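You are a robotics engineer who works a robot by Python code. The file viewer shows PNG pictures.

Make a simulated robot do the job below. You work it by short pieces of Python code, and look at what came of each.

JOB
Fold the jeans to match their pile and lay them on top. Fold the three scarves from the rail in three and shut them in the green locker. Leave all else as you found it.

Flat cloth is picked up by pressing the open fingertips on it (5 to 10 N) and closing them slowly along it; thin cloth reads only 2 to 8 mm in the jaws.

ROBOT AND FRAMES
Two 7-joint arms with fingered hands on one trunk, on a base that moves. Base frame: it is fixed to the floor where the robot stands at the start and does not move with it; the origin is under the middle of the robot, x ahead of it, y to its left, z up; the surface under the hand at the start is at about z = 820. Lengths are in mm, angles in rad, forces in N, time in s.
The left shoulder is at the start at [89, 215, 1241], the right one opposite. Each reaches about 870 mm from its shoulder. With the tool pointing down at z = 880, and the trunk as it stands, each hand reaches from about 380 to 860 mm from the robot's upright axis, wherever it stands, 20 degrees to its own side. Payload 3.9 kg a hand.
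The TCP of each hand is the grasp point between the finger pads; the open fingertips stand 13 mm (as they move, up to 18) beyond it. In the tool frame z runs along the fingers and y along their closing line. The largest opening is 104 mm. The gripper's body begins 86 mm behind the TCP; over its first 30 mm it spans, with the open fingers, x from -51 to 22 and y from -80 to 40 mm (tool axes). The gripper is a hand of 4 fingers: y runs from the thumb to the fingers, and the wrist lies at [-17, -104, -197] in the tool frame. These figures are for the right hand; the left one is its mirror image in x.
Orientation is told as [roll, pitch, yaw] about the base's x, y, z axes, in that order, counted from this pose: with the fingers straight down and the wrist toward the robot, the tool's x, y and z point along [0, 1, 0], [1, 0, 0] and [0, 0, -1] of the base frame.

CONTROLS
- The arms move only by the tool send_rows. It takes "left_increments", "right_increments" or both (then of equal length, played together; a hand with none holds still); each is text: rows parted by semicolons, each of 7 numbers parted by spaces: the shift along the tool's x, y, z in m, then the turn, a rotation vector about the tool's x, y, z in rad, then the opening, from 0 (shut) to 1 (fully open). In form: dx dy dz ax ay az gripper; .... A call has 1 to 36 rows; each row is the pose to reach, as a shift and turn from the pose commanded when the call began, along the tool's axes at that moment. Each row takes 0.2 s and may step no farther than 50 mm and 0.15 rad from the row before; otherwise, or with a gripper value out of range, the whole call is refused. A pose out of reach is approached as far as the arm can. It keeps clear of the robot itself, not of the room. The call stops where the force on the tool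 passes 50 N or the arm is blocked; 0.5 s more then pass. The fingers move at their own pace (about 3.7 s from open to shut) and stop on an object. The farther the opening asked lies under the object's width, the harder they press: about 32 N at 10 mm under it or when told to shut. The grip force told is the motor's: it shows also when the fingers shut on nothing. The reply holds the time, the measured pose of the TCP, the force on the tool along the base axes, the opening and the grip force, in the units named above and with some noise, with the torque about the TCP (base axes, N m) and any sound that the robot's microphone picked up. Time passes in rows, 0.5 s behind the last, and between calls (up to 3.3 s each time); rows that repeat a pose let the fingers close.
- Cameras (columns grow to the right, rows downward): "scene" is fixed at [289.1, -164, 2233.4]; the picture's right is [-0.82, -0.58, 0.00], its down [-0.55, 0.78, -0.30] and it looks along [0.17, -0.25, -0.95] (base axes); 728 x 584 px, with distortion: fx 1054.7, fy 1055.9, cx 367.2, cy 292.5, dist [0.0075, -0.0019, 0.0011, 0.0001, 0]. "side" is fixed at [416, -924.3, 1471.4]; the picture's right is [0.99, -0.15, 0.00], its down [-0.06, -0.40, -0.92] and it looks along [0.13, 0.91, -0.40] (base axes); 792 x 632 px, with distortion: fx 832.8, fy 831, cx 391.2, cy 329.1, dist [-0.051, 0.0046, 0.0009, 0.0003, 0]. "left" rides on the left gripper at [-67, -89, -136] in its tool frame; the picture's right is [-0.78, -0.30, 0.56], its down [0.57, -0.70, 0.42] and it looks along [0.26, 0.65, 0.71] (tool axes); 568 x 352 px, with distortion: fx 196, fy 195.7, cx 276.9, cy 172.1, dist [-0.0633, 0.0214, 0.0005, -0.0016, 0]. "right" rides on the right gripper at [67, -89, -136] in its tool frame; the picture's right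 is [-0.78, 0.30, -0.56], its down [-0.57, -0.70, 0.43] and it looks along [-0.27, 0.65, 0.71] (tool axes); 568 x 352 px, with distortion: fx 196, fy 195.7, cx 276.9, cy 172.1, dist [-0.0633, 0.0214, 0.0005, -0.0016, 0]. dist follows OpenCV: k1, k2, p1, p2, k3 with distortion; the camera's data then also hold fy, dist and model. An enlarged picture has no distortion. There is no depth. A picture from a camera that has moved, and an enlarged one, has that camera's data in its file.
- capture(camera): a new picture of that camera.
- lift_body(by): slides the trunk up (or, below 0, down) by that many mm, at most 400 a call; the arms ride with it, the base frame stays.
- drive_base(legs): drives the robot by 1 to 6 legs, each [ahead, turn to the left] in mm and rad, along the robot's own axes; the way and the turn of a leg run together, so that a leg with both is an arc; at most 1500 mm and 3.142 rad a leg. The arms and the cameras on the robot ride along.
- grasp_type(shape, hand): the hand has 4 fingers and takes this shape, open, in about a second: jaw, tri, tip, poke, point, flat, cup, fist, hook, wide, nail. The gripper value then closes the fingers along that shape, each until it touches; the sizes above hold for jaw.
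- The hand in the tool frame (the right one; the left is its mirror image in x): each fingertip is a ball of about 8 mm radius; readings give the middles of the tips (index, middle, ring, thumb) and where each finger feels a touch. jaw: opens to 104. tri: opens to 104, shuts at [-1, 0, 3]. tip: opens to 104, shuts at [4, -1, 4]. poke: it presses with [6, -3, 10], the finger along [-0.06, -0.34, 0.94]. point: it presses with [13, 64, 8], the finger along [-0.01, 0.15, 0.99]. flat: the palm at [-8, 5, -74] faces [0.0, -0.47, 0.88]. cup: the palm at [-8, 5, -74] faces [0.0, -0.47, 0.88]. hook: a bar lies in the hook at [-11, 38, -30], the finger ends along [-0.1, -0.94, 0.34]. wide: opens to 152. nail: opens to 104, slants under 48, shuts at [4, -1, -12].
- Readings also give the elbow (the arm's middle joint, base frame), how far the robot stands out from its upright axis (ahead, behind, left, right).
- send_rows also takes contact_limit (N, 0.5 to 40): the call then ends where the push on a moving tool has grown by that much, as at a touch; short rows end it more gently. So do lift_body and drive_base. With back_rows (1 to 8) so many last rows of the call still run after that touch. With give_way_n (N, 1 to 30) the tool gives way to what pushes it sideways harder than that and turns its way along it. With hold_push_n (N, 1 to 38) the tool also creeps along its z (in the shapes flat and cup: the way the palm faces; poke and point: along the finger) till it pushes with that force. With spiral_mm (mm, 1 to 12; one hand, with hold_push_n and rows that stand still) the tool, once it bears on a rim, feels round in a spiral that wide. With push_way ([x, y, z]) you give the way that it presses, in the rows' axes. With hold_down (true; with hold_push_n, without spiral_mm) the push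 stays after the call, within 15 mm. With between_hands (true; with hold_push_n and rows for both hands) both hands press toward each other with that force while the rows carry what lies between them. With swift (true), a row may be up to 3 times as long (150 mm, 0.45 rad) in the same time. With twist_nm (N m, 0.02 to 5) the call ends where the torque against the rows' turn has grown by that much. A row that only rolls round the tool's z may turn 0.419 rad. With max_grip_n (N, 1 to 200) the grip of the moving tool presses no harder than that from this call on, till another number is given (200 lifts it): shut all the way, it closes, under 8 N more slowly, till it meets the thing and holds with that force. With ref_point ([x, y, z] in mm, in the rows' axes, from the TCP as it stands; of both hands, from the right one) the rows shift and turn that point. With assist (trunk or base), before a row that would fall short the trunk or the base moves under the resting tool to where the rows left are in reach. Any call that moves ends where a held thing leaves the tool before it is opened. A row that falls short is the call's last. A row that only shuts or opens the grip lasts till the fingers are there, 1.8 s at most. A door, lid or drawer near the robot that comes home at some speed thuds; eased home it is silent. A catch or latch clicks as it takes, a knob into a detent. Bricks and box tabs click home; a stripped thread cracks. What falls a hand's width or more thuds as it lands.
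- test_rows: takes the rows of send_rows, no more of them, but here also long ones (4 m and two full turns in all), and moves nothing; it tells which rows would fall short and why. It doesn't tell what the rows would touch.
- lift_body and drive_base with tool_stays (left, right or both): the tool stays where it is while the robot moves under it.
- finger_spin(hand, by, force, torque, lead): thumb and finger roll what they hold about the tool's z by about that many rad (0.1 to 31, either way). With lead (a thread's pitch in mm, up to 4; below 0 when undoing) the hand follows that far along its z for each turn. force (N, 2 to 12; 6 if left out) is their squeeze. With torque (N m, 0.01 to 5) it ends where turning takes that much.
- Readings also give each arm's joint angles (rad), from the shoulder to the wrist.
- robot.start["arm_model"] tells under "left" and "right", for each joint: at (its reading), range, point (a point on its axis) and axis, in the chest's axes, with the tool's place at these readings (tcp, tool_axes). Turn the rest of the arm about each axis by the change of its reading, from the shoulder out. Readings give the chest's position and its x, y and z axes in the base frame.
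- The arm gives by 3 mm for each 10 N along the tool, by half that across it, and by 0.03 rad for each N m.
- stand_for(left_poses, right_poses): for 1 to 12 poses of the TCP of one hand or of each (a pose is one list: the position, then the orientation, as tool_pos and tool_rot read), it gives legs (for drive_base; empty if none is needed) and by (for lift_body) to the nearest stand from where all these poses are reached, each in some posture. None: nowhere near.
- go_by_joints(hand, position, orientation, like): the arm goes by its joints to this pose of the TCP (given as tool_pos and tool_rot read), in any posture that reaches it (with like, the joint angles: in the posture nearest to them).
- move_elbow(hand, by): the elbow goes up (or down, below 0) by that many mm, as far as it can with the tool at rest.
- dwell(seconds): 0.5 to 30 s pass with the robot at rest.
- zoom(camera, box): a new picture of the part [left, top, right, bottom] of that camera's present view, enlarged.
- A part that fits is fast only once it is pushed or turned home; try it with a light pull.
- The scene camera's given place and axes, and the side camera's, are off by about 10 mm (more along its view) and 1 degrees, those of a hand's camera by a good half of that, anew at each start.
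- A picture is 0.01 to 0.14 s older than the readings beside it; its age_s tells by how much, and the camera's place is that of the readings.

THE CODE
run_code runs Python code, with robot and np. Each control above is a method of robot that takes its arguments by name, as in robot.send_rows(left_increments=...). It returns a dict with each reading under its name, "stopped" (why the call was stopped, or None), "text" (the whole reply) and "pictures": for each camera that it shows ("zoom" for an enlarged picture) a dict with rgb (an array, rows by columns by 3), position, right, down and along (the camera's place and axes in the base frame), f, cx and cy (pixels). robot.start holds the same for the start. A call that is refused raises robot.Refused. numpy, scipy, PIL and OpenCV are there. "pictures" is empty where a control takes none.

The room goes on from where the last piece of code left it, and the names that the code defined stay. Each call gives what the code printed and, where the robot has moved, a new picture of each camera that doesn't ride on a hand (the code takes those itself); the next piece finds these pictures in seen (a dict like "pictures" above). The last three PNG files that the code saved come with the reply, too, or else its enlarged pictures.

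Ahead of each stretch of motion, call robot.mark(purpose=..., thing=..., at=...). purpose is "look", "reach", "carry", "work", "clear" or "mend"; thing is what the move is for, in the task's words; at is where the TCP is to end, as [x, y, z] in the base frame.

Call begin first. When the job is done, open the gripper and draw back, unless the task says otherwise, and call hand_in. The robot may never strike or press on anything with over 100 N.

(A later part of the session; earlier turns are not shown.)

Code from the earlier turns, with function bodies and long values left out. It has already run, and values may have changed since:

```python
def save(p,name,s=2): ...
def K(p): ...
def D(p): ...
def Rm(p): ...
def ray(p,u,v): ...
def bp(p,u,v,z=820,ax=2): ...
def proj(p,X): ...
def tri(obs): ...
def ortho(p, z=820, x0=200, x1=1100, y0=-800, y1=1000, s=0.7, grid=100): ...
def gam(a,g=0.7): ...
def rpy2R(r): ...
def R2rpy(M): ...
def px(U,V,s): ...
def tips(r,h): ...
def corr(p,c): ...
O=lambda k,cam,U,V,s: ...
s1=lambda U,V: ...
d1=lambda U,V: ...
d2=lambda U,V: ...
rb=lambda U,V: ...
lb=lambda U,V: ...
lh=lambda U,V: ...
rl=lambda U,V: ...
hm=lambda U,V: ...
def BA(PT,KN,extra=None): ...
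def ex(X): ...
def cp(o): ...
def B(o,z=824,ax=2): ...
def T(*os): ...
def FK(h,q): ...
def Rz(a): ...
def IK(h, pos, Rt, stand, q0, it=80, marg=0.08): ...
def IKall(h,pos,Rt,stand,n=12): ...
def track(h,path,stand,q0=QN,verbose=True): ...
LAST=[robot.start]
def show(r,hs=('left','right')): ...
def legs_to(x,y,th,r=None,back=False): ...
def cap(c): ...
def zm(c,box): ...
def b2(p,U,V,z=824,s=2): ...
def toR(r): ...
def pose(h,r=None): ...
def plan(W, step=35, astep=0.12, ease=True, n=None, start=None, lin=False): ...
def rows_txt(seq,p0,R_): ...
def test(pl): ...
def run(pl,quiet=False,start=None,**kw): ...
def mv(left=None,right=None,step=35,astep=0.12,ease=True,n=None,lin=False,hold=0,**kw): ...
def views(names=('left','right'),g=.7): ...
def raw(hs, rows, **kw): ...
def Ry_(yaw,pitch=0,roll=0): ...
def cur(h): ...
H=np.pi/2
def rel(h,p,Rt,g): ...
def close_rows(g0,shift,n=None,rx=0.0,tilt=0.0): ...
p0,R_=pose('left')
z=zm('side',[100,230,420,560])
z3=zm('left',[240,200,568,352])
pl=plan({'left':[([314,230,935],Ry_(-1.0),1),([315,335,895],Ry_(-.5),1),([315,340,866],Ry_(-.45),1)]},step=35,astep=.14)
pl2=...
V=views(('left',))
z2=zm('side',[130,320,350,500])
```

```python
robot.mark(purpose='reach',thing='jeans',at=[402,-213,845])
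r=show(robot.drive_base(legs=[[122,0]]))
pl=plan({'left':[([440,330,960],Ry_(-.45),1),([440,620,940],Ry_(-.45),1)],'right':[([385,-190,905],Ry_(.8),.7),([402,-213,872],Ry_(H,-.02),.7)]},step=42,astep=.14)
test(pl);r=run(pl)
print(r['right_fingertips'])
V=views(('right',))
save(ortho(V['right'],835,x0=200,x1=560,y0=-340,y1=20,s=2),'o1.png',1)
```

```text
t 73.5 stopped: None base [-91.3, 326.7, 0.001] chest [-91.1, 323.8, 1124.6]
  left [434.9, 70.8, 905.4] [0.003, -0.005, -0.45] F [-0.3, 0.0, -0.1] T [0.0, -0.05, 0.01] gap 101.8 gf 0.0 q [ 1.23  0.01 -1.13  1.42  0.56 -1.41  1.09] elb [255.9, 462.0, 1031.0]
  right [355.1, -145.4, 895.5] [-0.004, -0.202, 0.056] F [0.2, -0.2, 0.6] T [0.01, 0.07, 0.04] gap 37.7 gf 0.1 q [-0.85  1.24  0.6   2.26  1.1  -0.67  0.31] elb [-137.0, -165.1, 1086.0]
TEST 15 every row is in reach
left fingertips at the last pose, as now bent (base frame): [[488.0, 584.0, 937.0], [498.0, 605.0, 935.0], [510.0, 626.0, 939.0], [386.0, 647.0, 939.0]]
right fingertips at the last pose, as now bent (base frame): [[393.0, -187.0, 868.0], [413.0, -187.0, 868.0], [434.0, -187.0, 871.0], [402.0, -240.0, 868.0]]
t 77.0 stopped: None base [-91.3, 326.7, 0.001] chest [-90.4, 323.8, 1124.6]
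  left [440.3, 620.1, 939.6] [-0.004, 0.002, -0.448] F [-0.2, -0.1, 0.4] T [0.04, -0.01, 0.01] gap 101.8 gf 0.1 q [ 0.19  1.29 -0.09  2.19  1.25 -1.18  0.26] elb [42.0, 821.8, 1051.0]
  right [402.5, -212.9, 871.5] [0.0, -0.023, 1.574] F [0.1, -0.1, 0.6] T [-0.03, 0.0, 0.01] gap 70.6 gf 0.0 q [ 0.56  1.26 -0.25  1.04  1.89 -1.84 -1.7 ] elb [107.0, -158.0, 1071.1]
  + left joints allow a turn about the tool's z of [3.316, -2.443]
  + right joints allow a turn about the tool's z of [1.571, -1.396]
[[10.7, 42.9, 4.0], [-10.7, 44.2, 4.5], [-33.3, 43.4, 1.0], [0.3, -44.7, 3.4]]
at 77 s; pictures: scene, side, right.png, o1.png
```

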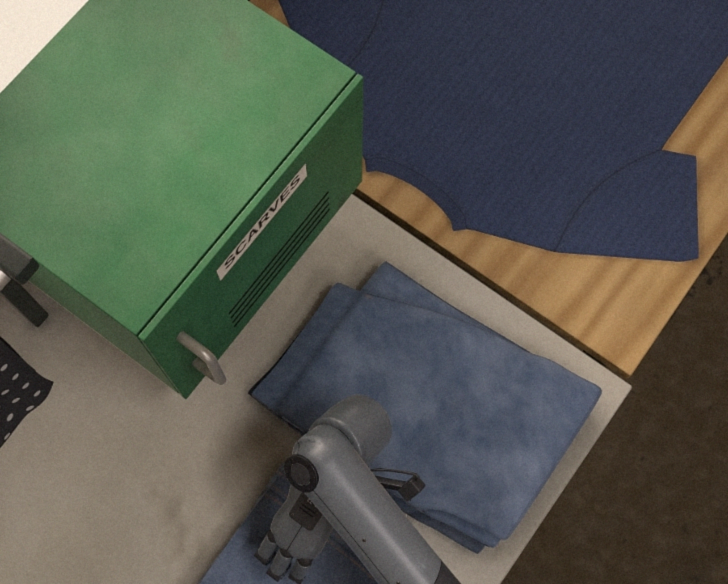

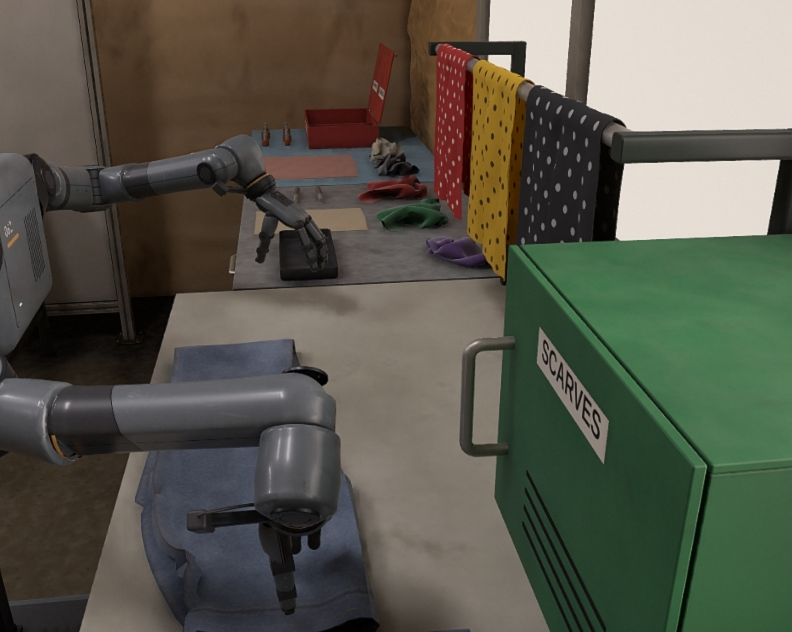

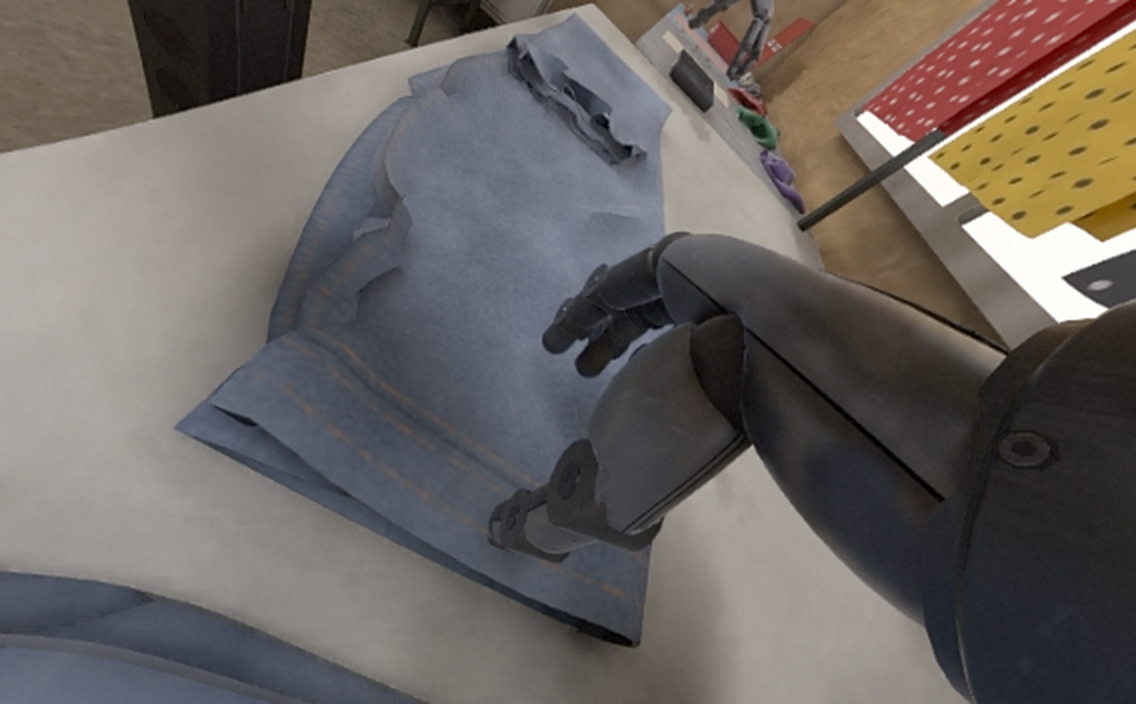

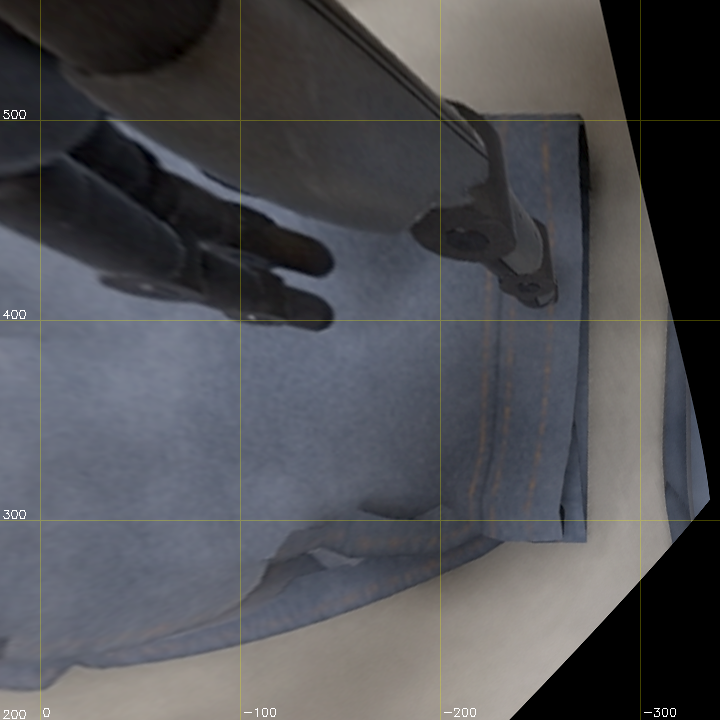

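```python
a=rel('right',[398,-211,852],Ry_(H,-.01),.7)
r=raw(('right',),[[*(np.array(a[:6])*.6),.7]]+[a]*6,hold_push_n=8)
robot.mark(purpose='work',thing='jeans',at=[398,-181,840])
r=raw(('right',),close_rows(.7,30),hold_push_n=8)
V=views(('right',))
```

```text
t 78.5 stopped: None base [-91.3, 326.7, 0.001] chest [-91.0, 324.8, 1124.8]
  right [398.2, -210.4, 840.8] [0.0, -0.007, 1.566] F [0.0, -0.9, 6.2] T [-0.07, 0.01, 0.02] gap 70.6 gf 0.0 q [ 0.5   1.23 -0.26  1.06  1.87 -1.78 -1.72] elb [101.0, -158.0, 1059.0]
  + left_mean force [-0.21, -0.08, 0.0]
  + right_mean force [0.03, -0.3, 3.29]
  + right joints allow a turn about the tool's z of [1.396, -1.396]
t 82.6 stopped: None base [-91.3, 326.7, 0.001] chest [-91.1, 324.4, 1124.7]
  right [397.9, -181.1, 840.3] [0.0, -0.005, 1.567] F [0.0, -3.2, 8.2] T [0.03, 0.04, 0.01] gap 14.2 gf 32.2 q [ 0.41  1.25 -0.22  1.22  1.91 -1.72 -1.63] elb [85.1, -162.9, 1055.0]
  + left_mean force [-0.24, -0.11, -0.09]
  + right_mean force [0.26, -3.15, 8.21]
  + right joints allow a turn about the tool's z of [1.396, -1.571]
at 83 s; pictures: scene, side, right.png
```

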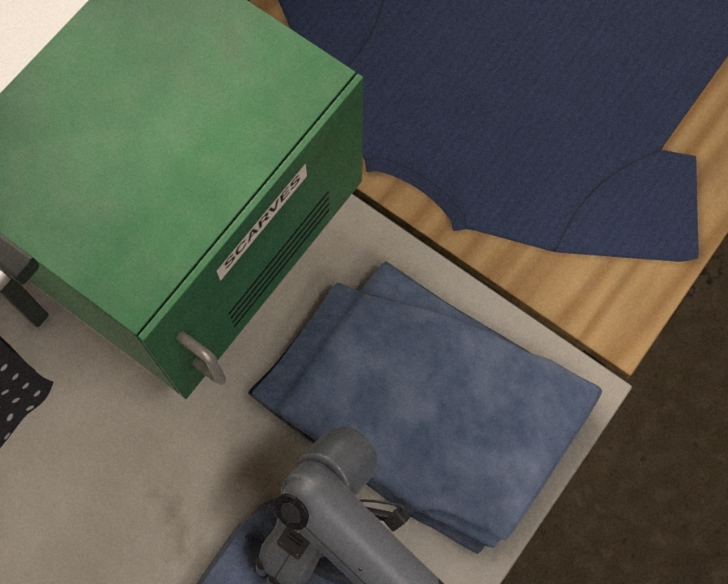

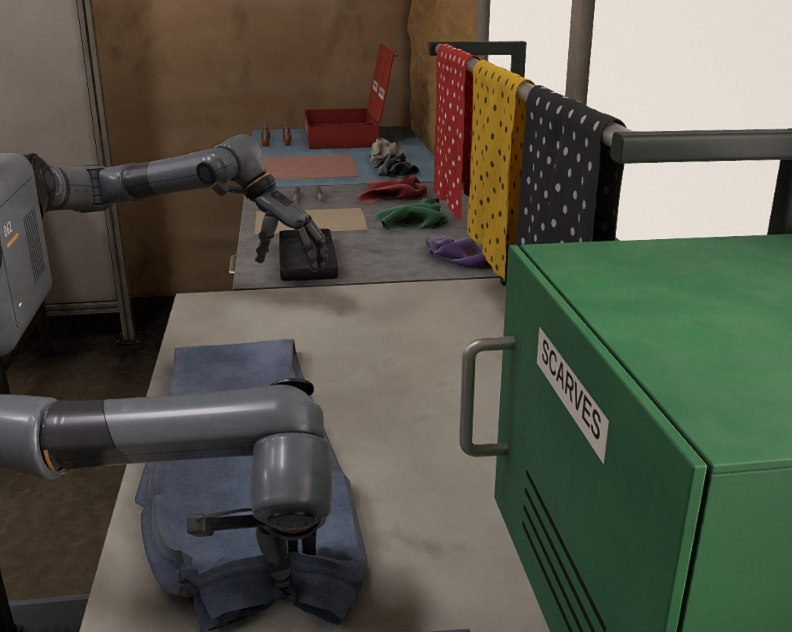

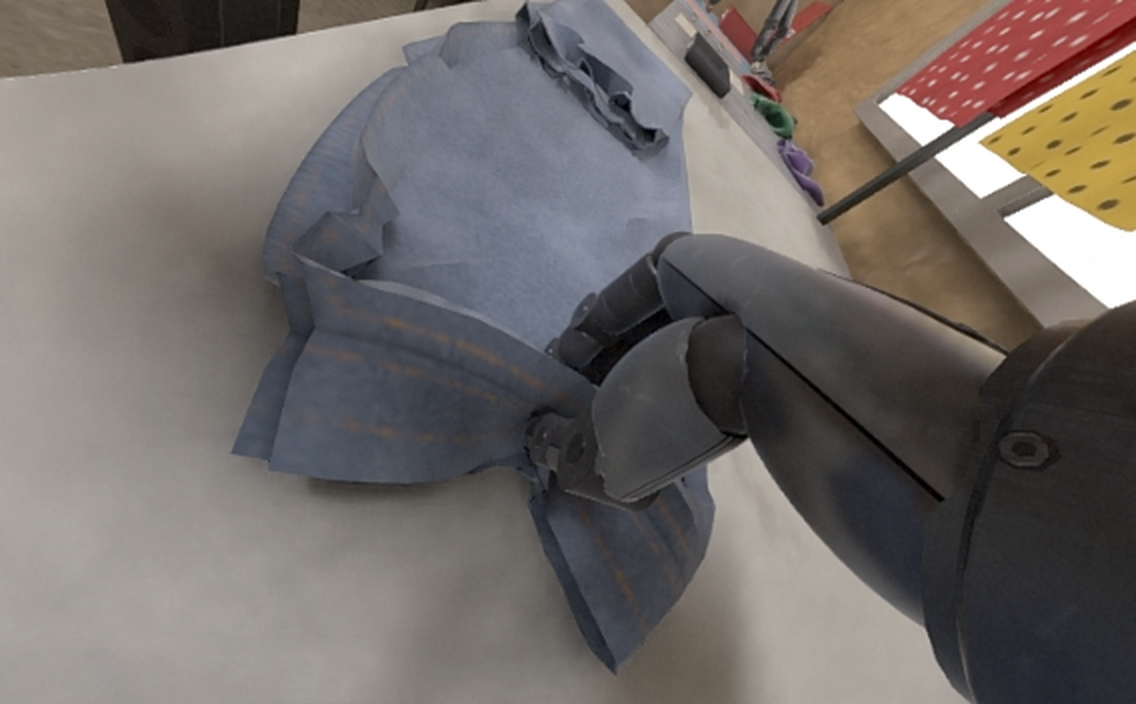

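```python
robot.mark(purpose='work',thing='jeans',at=[398,335,915])
pl=plan({'right':[([398,-173,885],Ry_(H),0),([398,-110,978],Ry_(H),0),([398,-10,1045],Ry_(H,.05),0),([398,110,1055],Ry_(H,.2),0),([398,245,1003],Ry_(H,.4),0),([398,332,922],Ry_(H,.6),0)]},step=30)
test(pl); r=run(pl)
V=views()
z=zm('side',[100,270,420,560]);save(gam(z['rgb']),'z.png',1.3)
```

```text
TEST 24 every row is in reach
right fingertips at the last pose, as now bent (base frame): [[389.0, 341.0, 909.0], [408.0, 344.0, 908.0], [427.0, 342.0, 912.0], [396.0, 325.0, 924.0]]
t 87.9 stopped: None base [-91.3, 326.7, 0.001] chest [-90.1, 324.0, 1125.8]
  right [397.3, 332.1, 918.5] [0.001, 0.597, 1.571] F [1.4, -1.9, -2.4] T [0.17, 0.2, -0.06] gap 5.0 gf 31.5 q [ 1.25  0.56 -1.05  1.81  1.4  -1.71 -0.14] elb [277.0, 36.2, 1083.0]
  + right joints allow a turn about the tool's z of [2.618, -1.571]
at 89 s; pictures: scene, side, left.png, right.png, z.png
```

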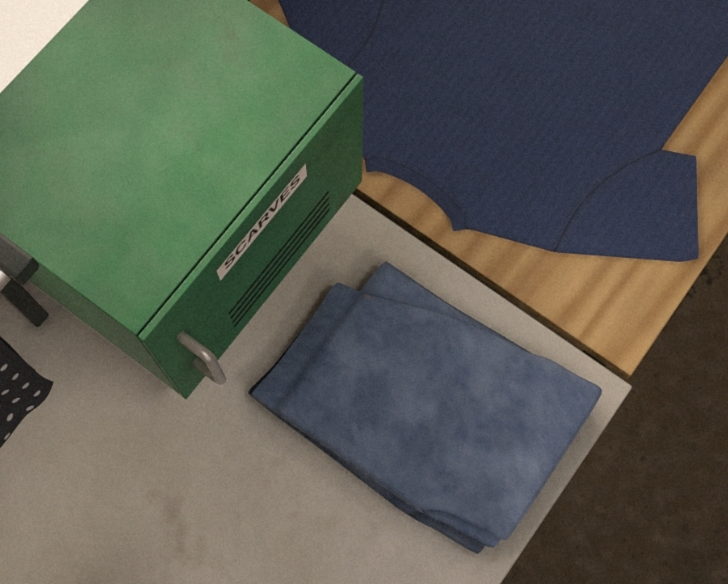

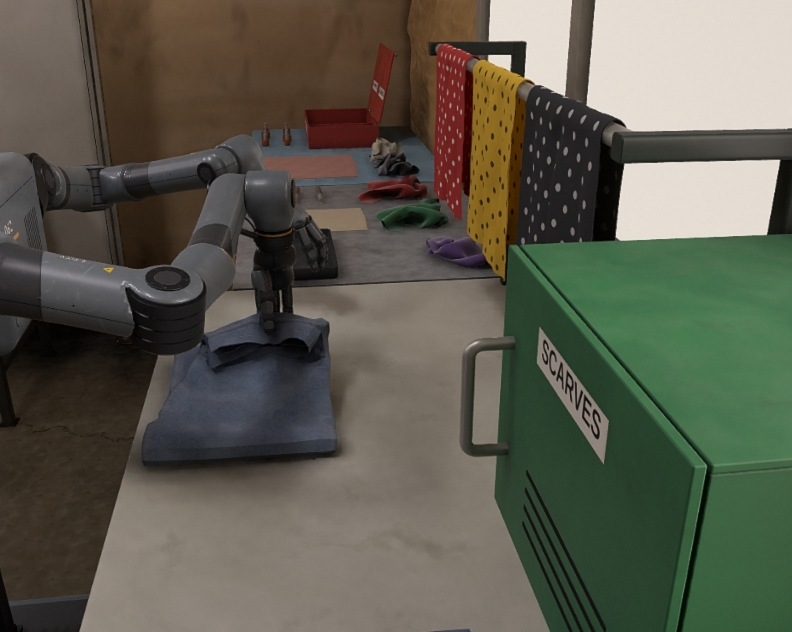

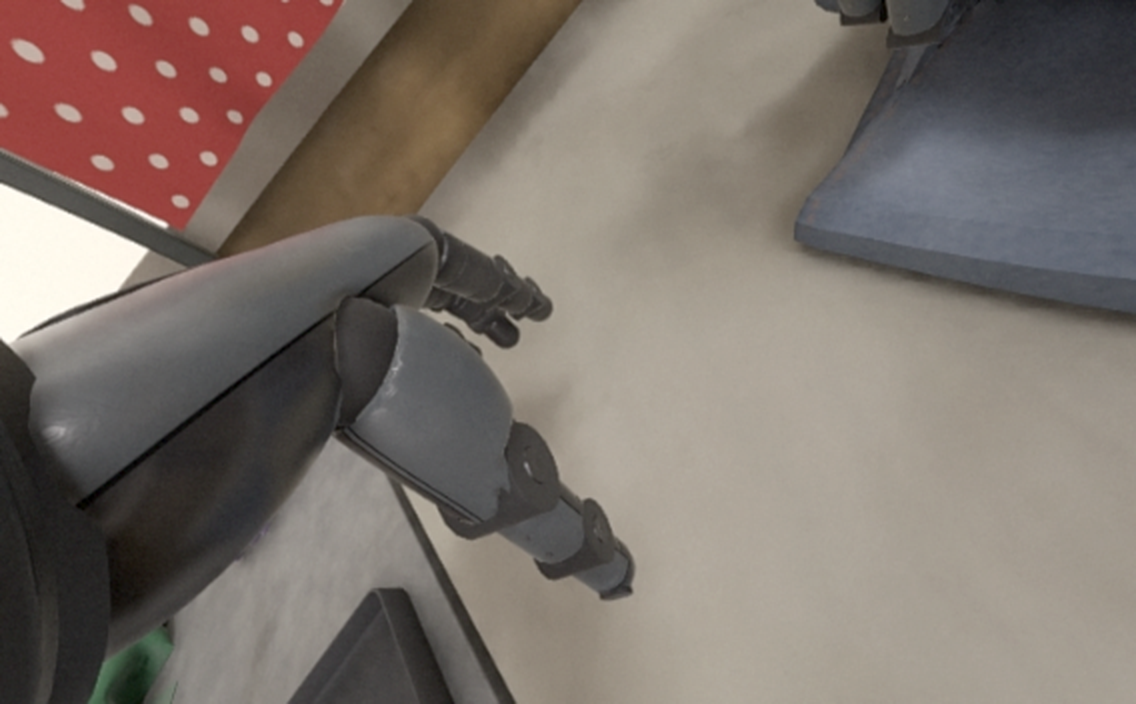

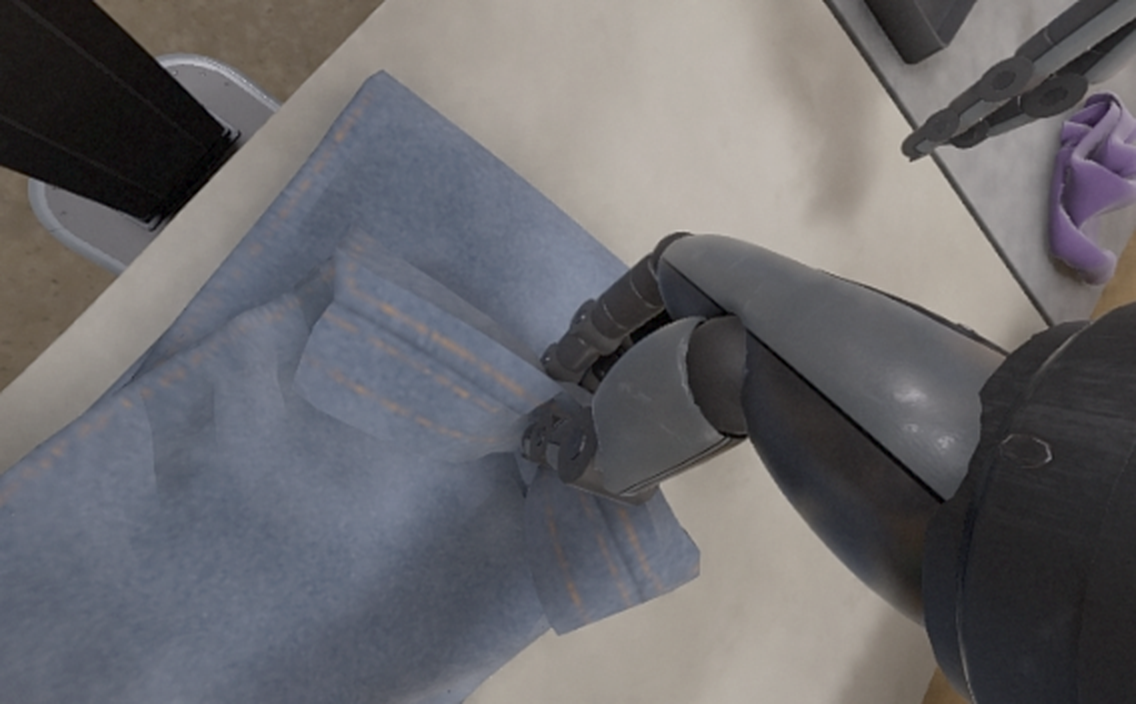

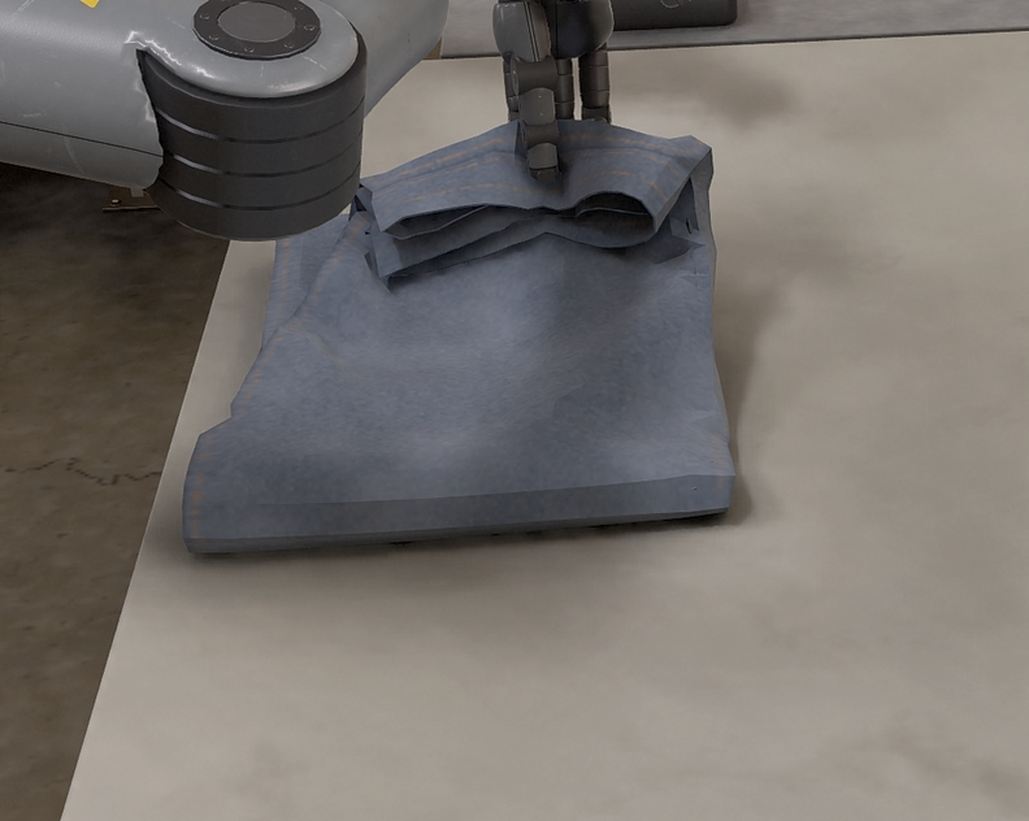

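```python
print('fold2',[bp(z,*px(u,v,1.3),zz).round() for u,v,zz in [(188,552,828),(730,512,828),(185,512,845),(735,476,845)]],'fold1',b2(V['left'],797,238,835),b2(V['right'],383,70,845))
r=mv(right=[([398,348,900],Ry_(H,.6),0),([398,356,884],Ry_(H,.55),0)],step=14)
robot.mark(purpose='clear',thing='jeans',at=[398,500,930])
p0,R_=pose('right')
pl=plan({'right':[([398,350,886],Ry_(H,.35),.8),([398,342,884],Ry_(H,.05),.8),([398,335,882],Ry_(H,-.25),.8)]},step=6,astep=.07,ease=False)
pl2=plan({'right':[([398,400,882],Ry_(H,-.25),.8),([398,505,882],Ry_(H,-.25),.8),([398,515,930],Ry_(H,-.25),.8)]},step=18,start={'right':pl['right'][-1][:2]})
pl['right']+=pl2['right']
for p,Q,g in pl['right'][::3]: print((p+Q@[0,-50,3]).round(),(p+Q@[0,50,4]).round())
```

```text
fold2 [array([210.,  98., 828.]), array([480.,  94., 828.]), array([209., 108., 845.]), array([484., 101., 845.])] fold1 [437. 451. 835.] [230. 442. 845.]
t 92.2 stopped: None base [-91.3, 326.7, 0.001] chest [-90.0, 324.1, 1125.8]
  right [398.4, 355.6, 884.3] [0.002, 0.548, 1.574] F [1.7, -1.7, -1.8] T [0.09, 0.25, -0.05] gap 5.0 gf 31.8 q [ 1.22  0.51 -1.09  1.76  1.34 -1.62 -0.15] elb [275.0, 47.9, 1065.0]
  + right joints allow a turn about the tool's z of [2.618, -1.396]
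[398. 308. 906.] [398. 396. 858.]
[398. 299. 897.] [398. 395. 868.]
[398. 293. 885.] [398. 392. 876.]
[398. 289. 874.] [398. 388. 885.]
[398. 296. 867.] [398. 393. 890.]
[398. 348. 867.] [398. 446. 890.]
[398. 409. 867.] [398. 506. 890.]
[398. 456. 867.] [398. 553. 890.]
[398. 467. 907.] [398. 564. 930.]
at 92 s; pictures: scene, side
```

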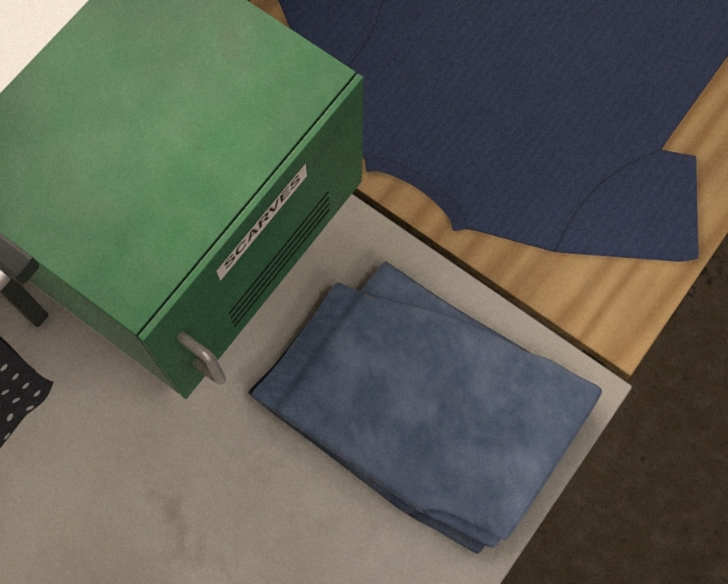

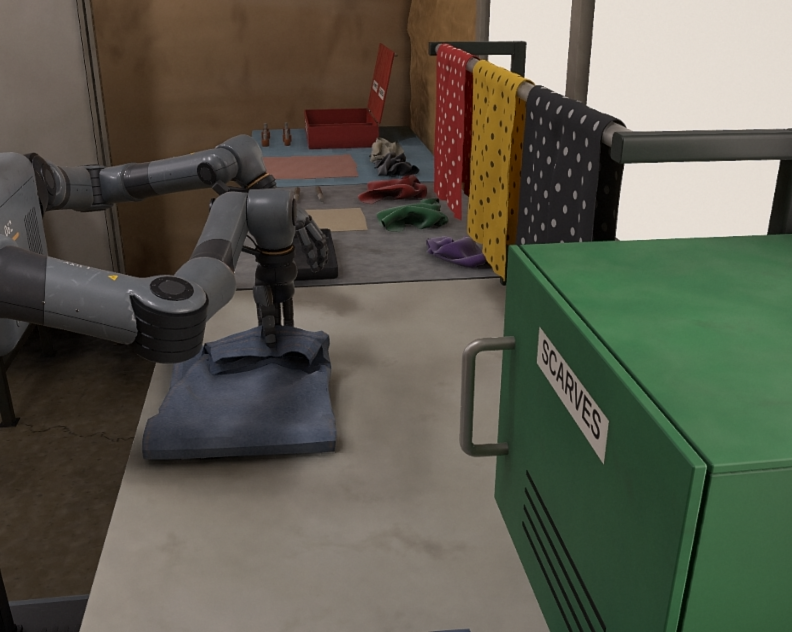

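```python
pl=plan({'right':[([398,350,886],Ry_(H,.35),.8),([398,340,884],Ry_(H,.05),.8),([398,330,880],Ry_(H,-.25),.8)]},step=6,astep=.07,ease=False)
r=run(pl)
V=views(('right',))
z=zm('side',[130,290,370,480]);save(gam(z['rgb']),'z.png',1.3)
```

```text
t 97.7 stopped: None base [-91.3, 326.7, 0.001] chest [-90.4, 323.6, 1125.1]
  right [397.7, 330.3, 880.4] [-0.005, -0.246, 1.571] F [-0.1, -0.2, 0.3] T [-0.02, -0.02, 0.0] gap 81.1 gf 0.1 q [ 0.69  0.82 -0.7   2.03  1.57 -1.07 -0.56] elb [177.1, -73.9, 990.1]
  + right joints allow a turn about the tool's z of [2.094, -2.793]
at 98 s; pictures: scene, side, right.png, z.png
```

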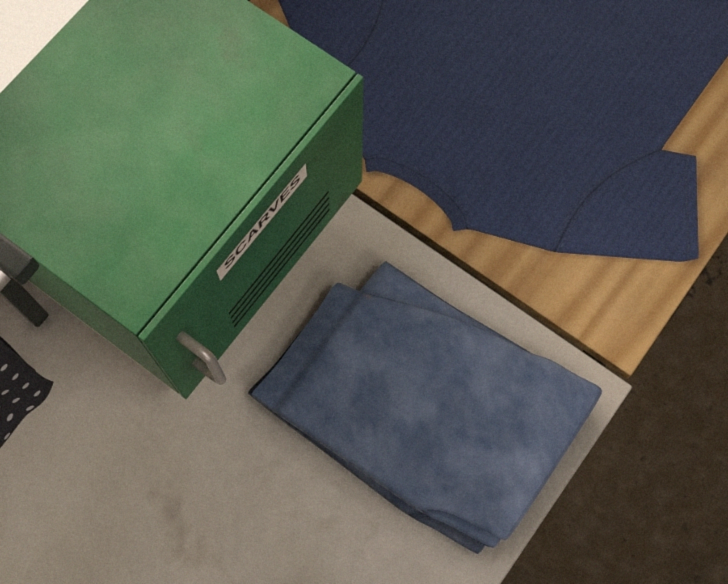

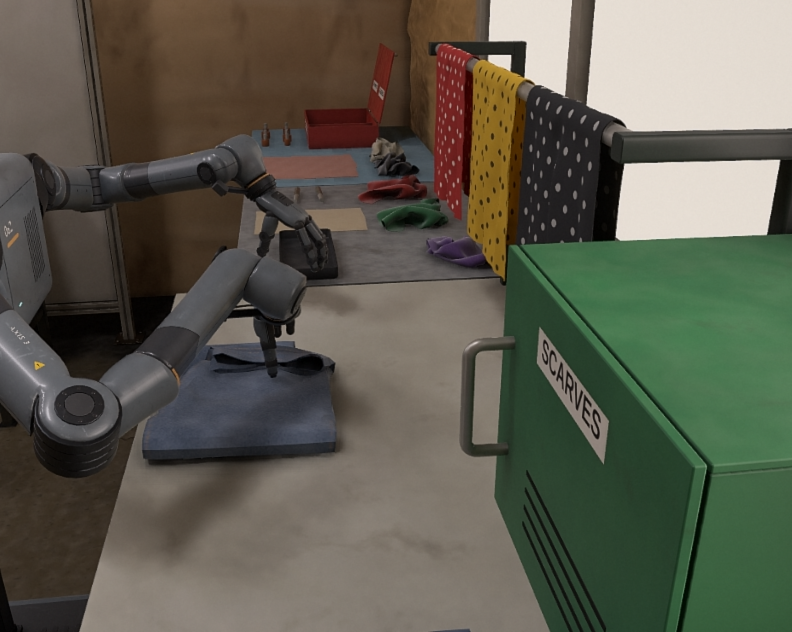

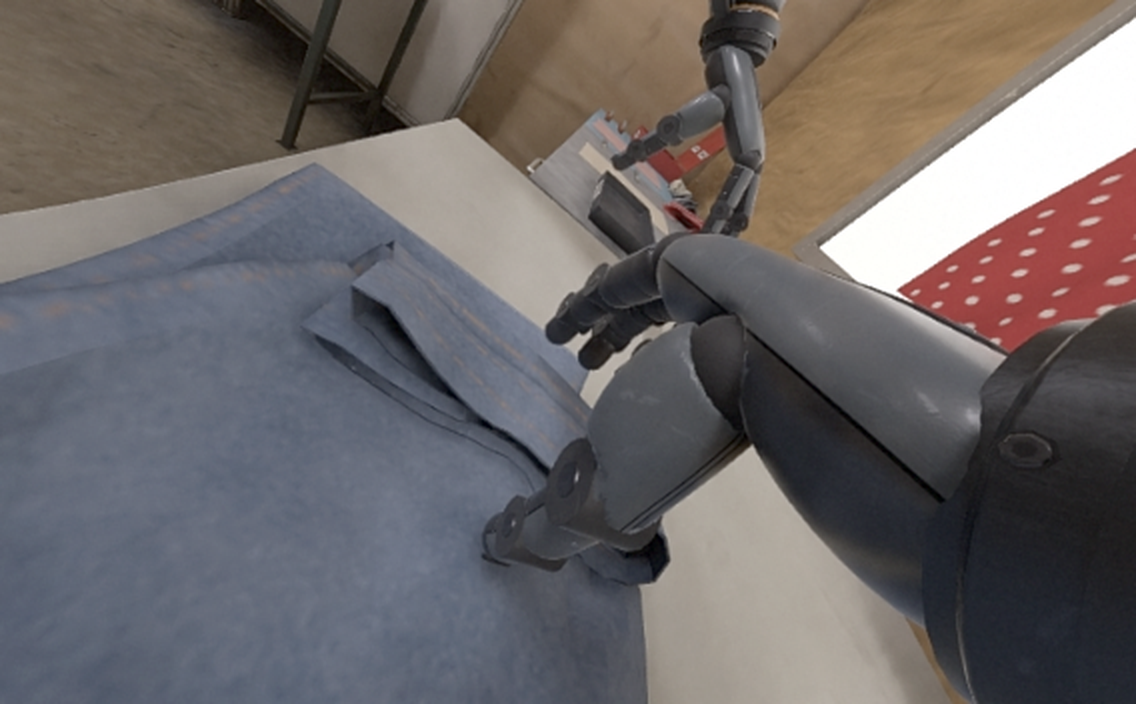

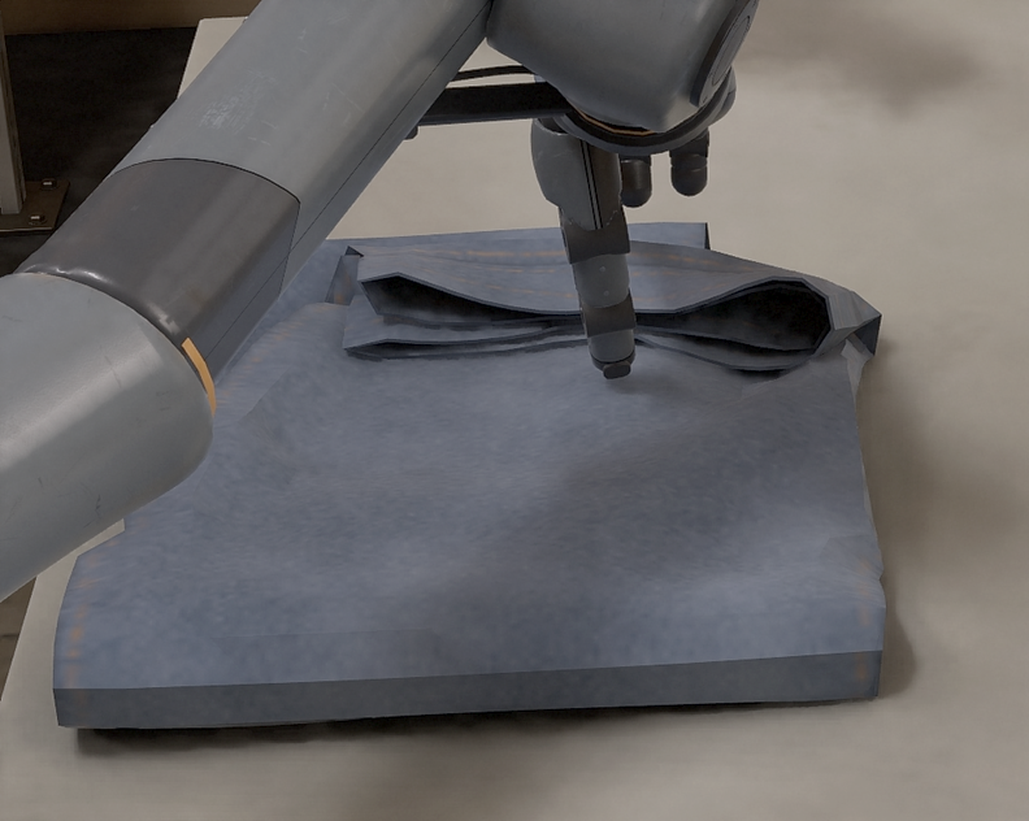

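```python
Rr=V['right']
for a,b_ in [((304,324),(344,349)),((352,287),(361,281)),((668,560),(832,315)),((392,243),(352,246)),((478,417),(560,313))]:
    print(tri([(Rr,*px(*a,2)),(z,*px(*b_,1.3))]))
print(tips(LAST[0],'right').round())
print([bp(z,*px(u,v,1.3),325,1).round() for u,v in [(560,345),(640,340),(770,370),(450,357)]])
```

```text
(array([293.2, 323.7, 858. ]), [0.3, 0.3])
(array([301.8, 327.4, 884.6]), [0.3, 0.3])
(array([480.3, 306.1, 868.2]), [0.9, 0.9])
(array([295.7, 375.2, 877.5]), [0.7, 0.7])
(array([373.4, 327.1, 864. ]), [2.8, 2.8])
[[386. 380. 889.]
 [408. 379. 888.]
 [432. 378. 892.]
 [397. 282. 866.]]
[array([375., 325., 853.]), array([406., 325., 853.]), array([456., 325., 836.]), array([333., 325., 851.])]
at 98 s; pictures: none, as the robot has not moved
```

```python
robot.mark(purpose='work',thing='jeans',at=[398,492,880])
Q=Ry_(H,-.25)
r=mv(right=[([400,342,868],Q,.8),([400,385,868],Q,.8),([400,425,878],Q,.8),([400,460,880],Q,.8),([400,492,878],Q,.8),([400,490,925],Q,.8)],step=13)
V=views(('right','left'))
z=zm('side',[130,290,370,480]);save(gam(z['rgb']),'z.png',1.3)
```

```text
t 101.9 stopped: None base [-91.3, 326.7, 0.001] chest [-90.2, 324.0, 1125.3]
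  right [400.5, 490.1, 925.4] [0.0, -0.253, 1.567] F [-0.2, -0.2, 0.4] T [-0.01, -0.04, -0.02] gap 83.3 gf 0.1 q [ 0.98  0.45 -0.88  1.81  1.35 -1.04 -0.28] elb [249.0, 41.9, 1002.8]
  + right joints allow a turn about the tool's z of [2.094, -2.793]
at 102 s; pictures: scene, side, right.png, left.png, z.png
```

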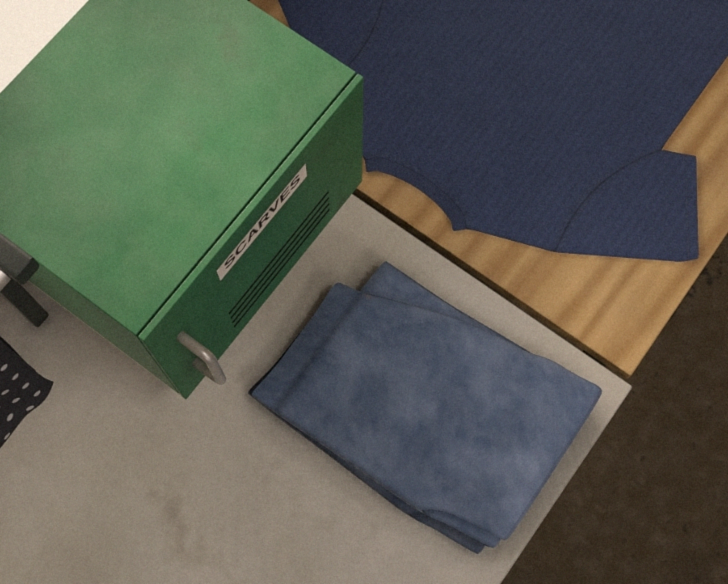

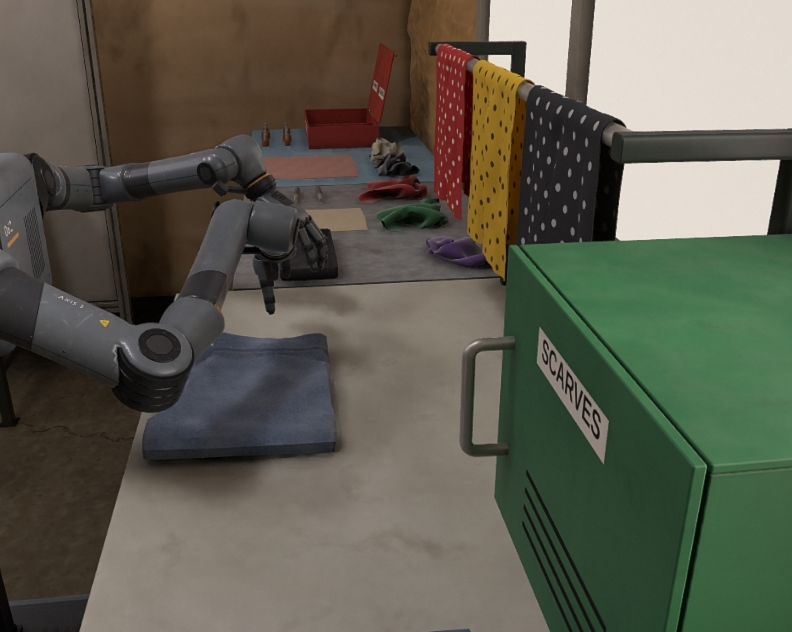

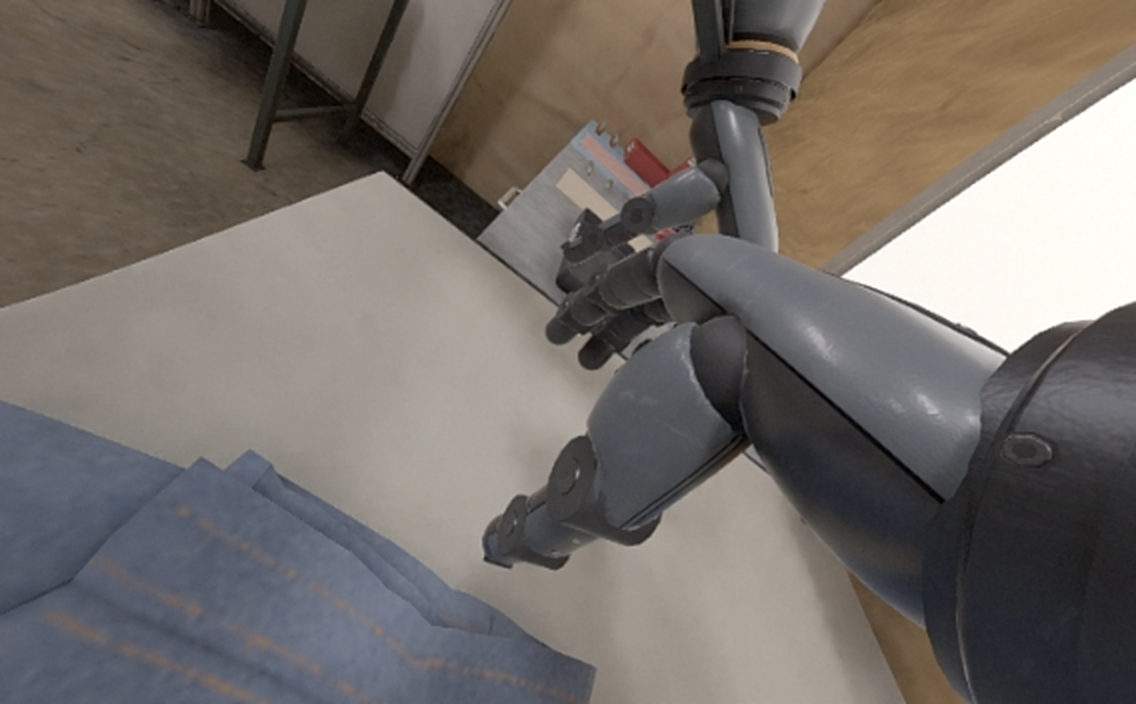

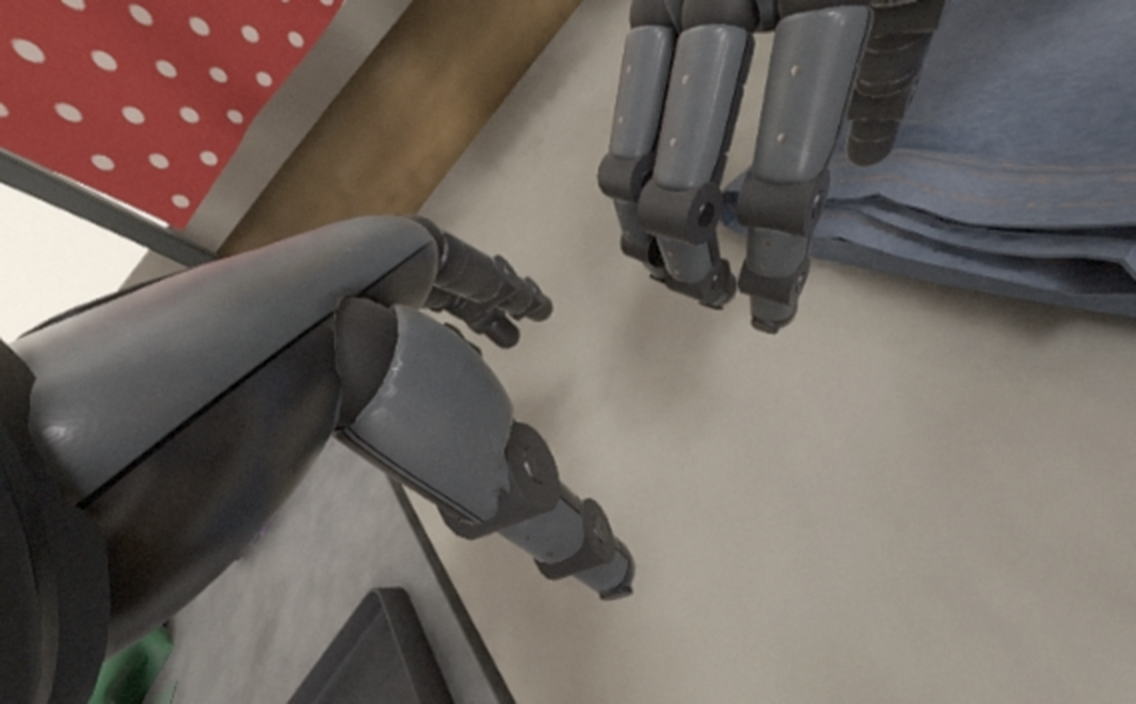

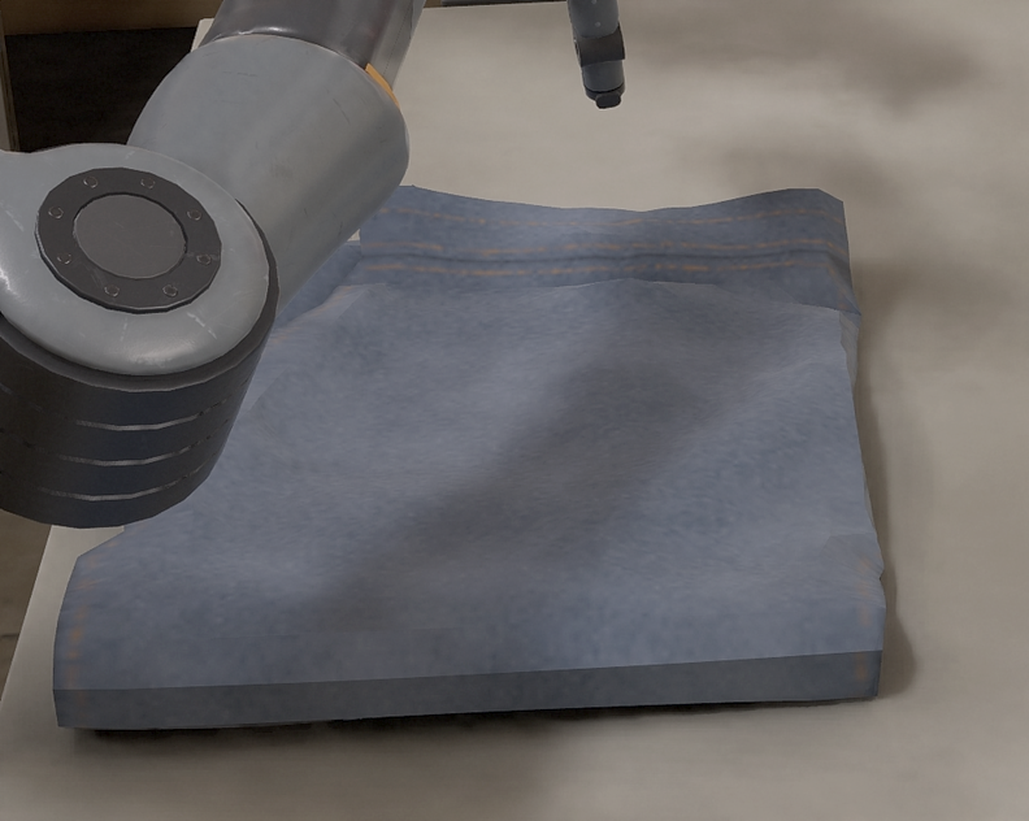

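```python
print('fold2',[bp(z,*px(u,v,1.3),zz).round() for u,v,zz in [(58,726,830),(878,697,830),(53,688,846),(882,651,846)]])
A=-0.96
def thumb2tcp(pt,Q,off=50): return np.array(pt,float)-Q@np.array([0,-off,3.])
Qs=Ry_(H,A)
pre=thumb2tcp([352,80,840],Qs);ins=thumb2tcp([352,178,833],Qs);print(pre,ins)
st=(-91,327,0,1125)
o=track('right',[([375,250,960],Ry_(H,-.5)),([355,120,925],Ry_(H,-.85)),(pre,Qs),(ins,Qs),([352,260,1000],Ry_(H,-.6)),([380,300,1150],Ry_(H,-.2))],st,cur('right'))
o=track('left',[([355,335,868],Ry_(-.6))],st,cur('left'))
for st in [(-170,-100,-.4,1220),(-200,-100,0,1220),(-150,0,-.5,1220)]:
    print(st);o=track('right',[([515,-450,1170],Ry_(0,-.5)),([400,-450,1070],Ry_(0,-.7)),([285,-450,920],Ry_(0,A)),([190,-450,915],Ry_(0,A))],st)
```

```text
fold2 [array([208., 113., 830.]), array([479.,  90., 830.]), array([209., 111., 846.]), array([481.,  93., 846.])]
[352.    106.218 882.68 ] [352.    204.218 875.68 ]
   right [375 250 960] err 0 0.00 [ 0.41  0.95 -0.23  2.13  1.96 -1.17 -0.77] elb [ 107. -117.  981.] wr [ 392.   64. 1082.]
   right [355 120 925] err 0 0.00 [ 0.06  0.73  0.21  1.86  2.24 -1.54 -1.15] elb [ 25. -92. 915.] wr [372. -97. 976.]
   right [352. 106. 883.] err 0 0.00 [ 0.04  0.61  0.23  1.71  2.24 -1.66 -1.27] elb [ 21. -67. 894.] wr [ 369. -115.  910.]
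   right [352. 204. 876.] err 0 0.00 [ 0.03  0.51  0.07  1.88  2.11 -1.46 -1.24] elb [ 19. -40. 876.] wr [369. -17. 903.]
   right [ 352  260 1000] err 0 0.00 [ 0.33  0.79 -0.06  2.22  1.92 -1.26 -0.67] elb [ 96. -92. 943.] wr [ 369.   63. 1103.]
   right [ 380  300 1150] err 0 0.00 [ 1.14  0.94 -0.38  1.98  1.97 -1.44 -0.25] elb [ 227.  -70. 1114.] wr [ 397.  159. 1322.]
   left [355 335 868] err 0 0.00 [ 0.67  0.84 -1.    2.38  0.55 -1.35  0.88] elb [166. 729. 982.] wr [ 278.  408. 1065.]
(-170, -100, -0.4, 1220)
   right [ 515 -450 1170] err 0 0.00 [ 1.02  0.55 -0.55  1.51  0.58 -0.99  0.47] elb [  25. -519. 1125.] wr [ 329. -467. 1292.]
   right [ 400 -450 1070] err 0 0.00 [ 0.42  0.68 -0.51  2.    0.18 -0.71  0.65] elb [-122. -535. 1021.] wr [ 193. -467. 1153.]
   right [ 285 -450  920] err 0 0.00 [-0.25  0.35 -0.35  1.91 -0.37  0.07  0.61] elb [-274. -395.  948.] wr [  64. -467.  947.]
   right [ 190 -450  915] err 0 0.00 [-0.56  0.41 -0.28  2.08 -0.41  0.22  0.63] elb [-360. -368.  982.] wr [ -31. -467.  942.]
(-200, -100, 0, 1220)
   right [ 515 -450 1170] err 0 0.00 [ 0.61  0.95 -0.18  1.77  0.62 -1.06  0.5 ] elb [  40. -536. 1107.] wr [ 329. -467. 1292.]
   right [ 400 -450 1070] err 0 0.00 [-0.08  0.82  0.    2.18  0.2  -0.7   0.66] elb [-122. -536. 1022.] wr [ 193. -467. 1153.]
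   right [ 285 -450  920] err 0 0.00 [-0.57  0.24  0.02  2.04 -0.31  0.14  0.57] elb [-271. -382.  970.] wr [  64. -467.  947.]
   right [ 190 -450  915] err 0 0.00 [-0.87  0.16  0.04  2.16 -0.37  0.34  0.6 ] elb [-346. -346. 1018.] wr [ -31. -467.  942.]
(-150, 0, -0.5, 1220)
   right [ 515 -450 1170] err 0 0.00 [ 1.09  0.55 -0.52  1.33  0.81 -0.9   0.21] elb [  12. -438. 1145.] wr [ 329. -467. 1292.]
   right [ 400 -450 1070] err 0 0.00 [ 0.48  0.72 -0.43  1.87  0.55 -0.6   0.35] elb [-137. -452. 1038.] wr [ 193. -467. 1153.]
   right [ 285 -450  920] err 0 0.00 [-0.07  0.67 -0.41  1.86  0.34  0.12  0.23] elb [-273. -382.  985.] wr [  64. -467.  947.]
   right [ 190 -450  915] err 0 0.00 [-0.37  0.79 -0.31  2.01  0.28  0.26  0.3 ] elb [-356. -366. 1019.] wr [ -31. -467.  942.]
at 102 s; pictures: none, as the robot has not moved
```

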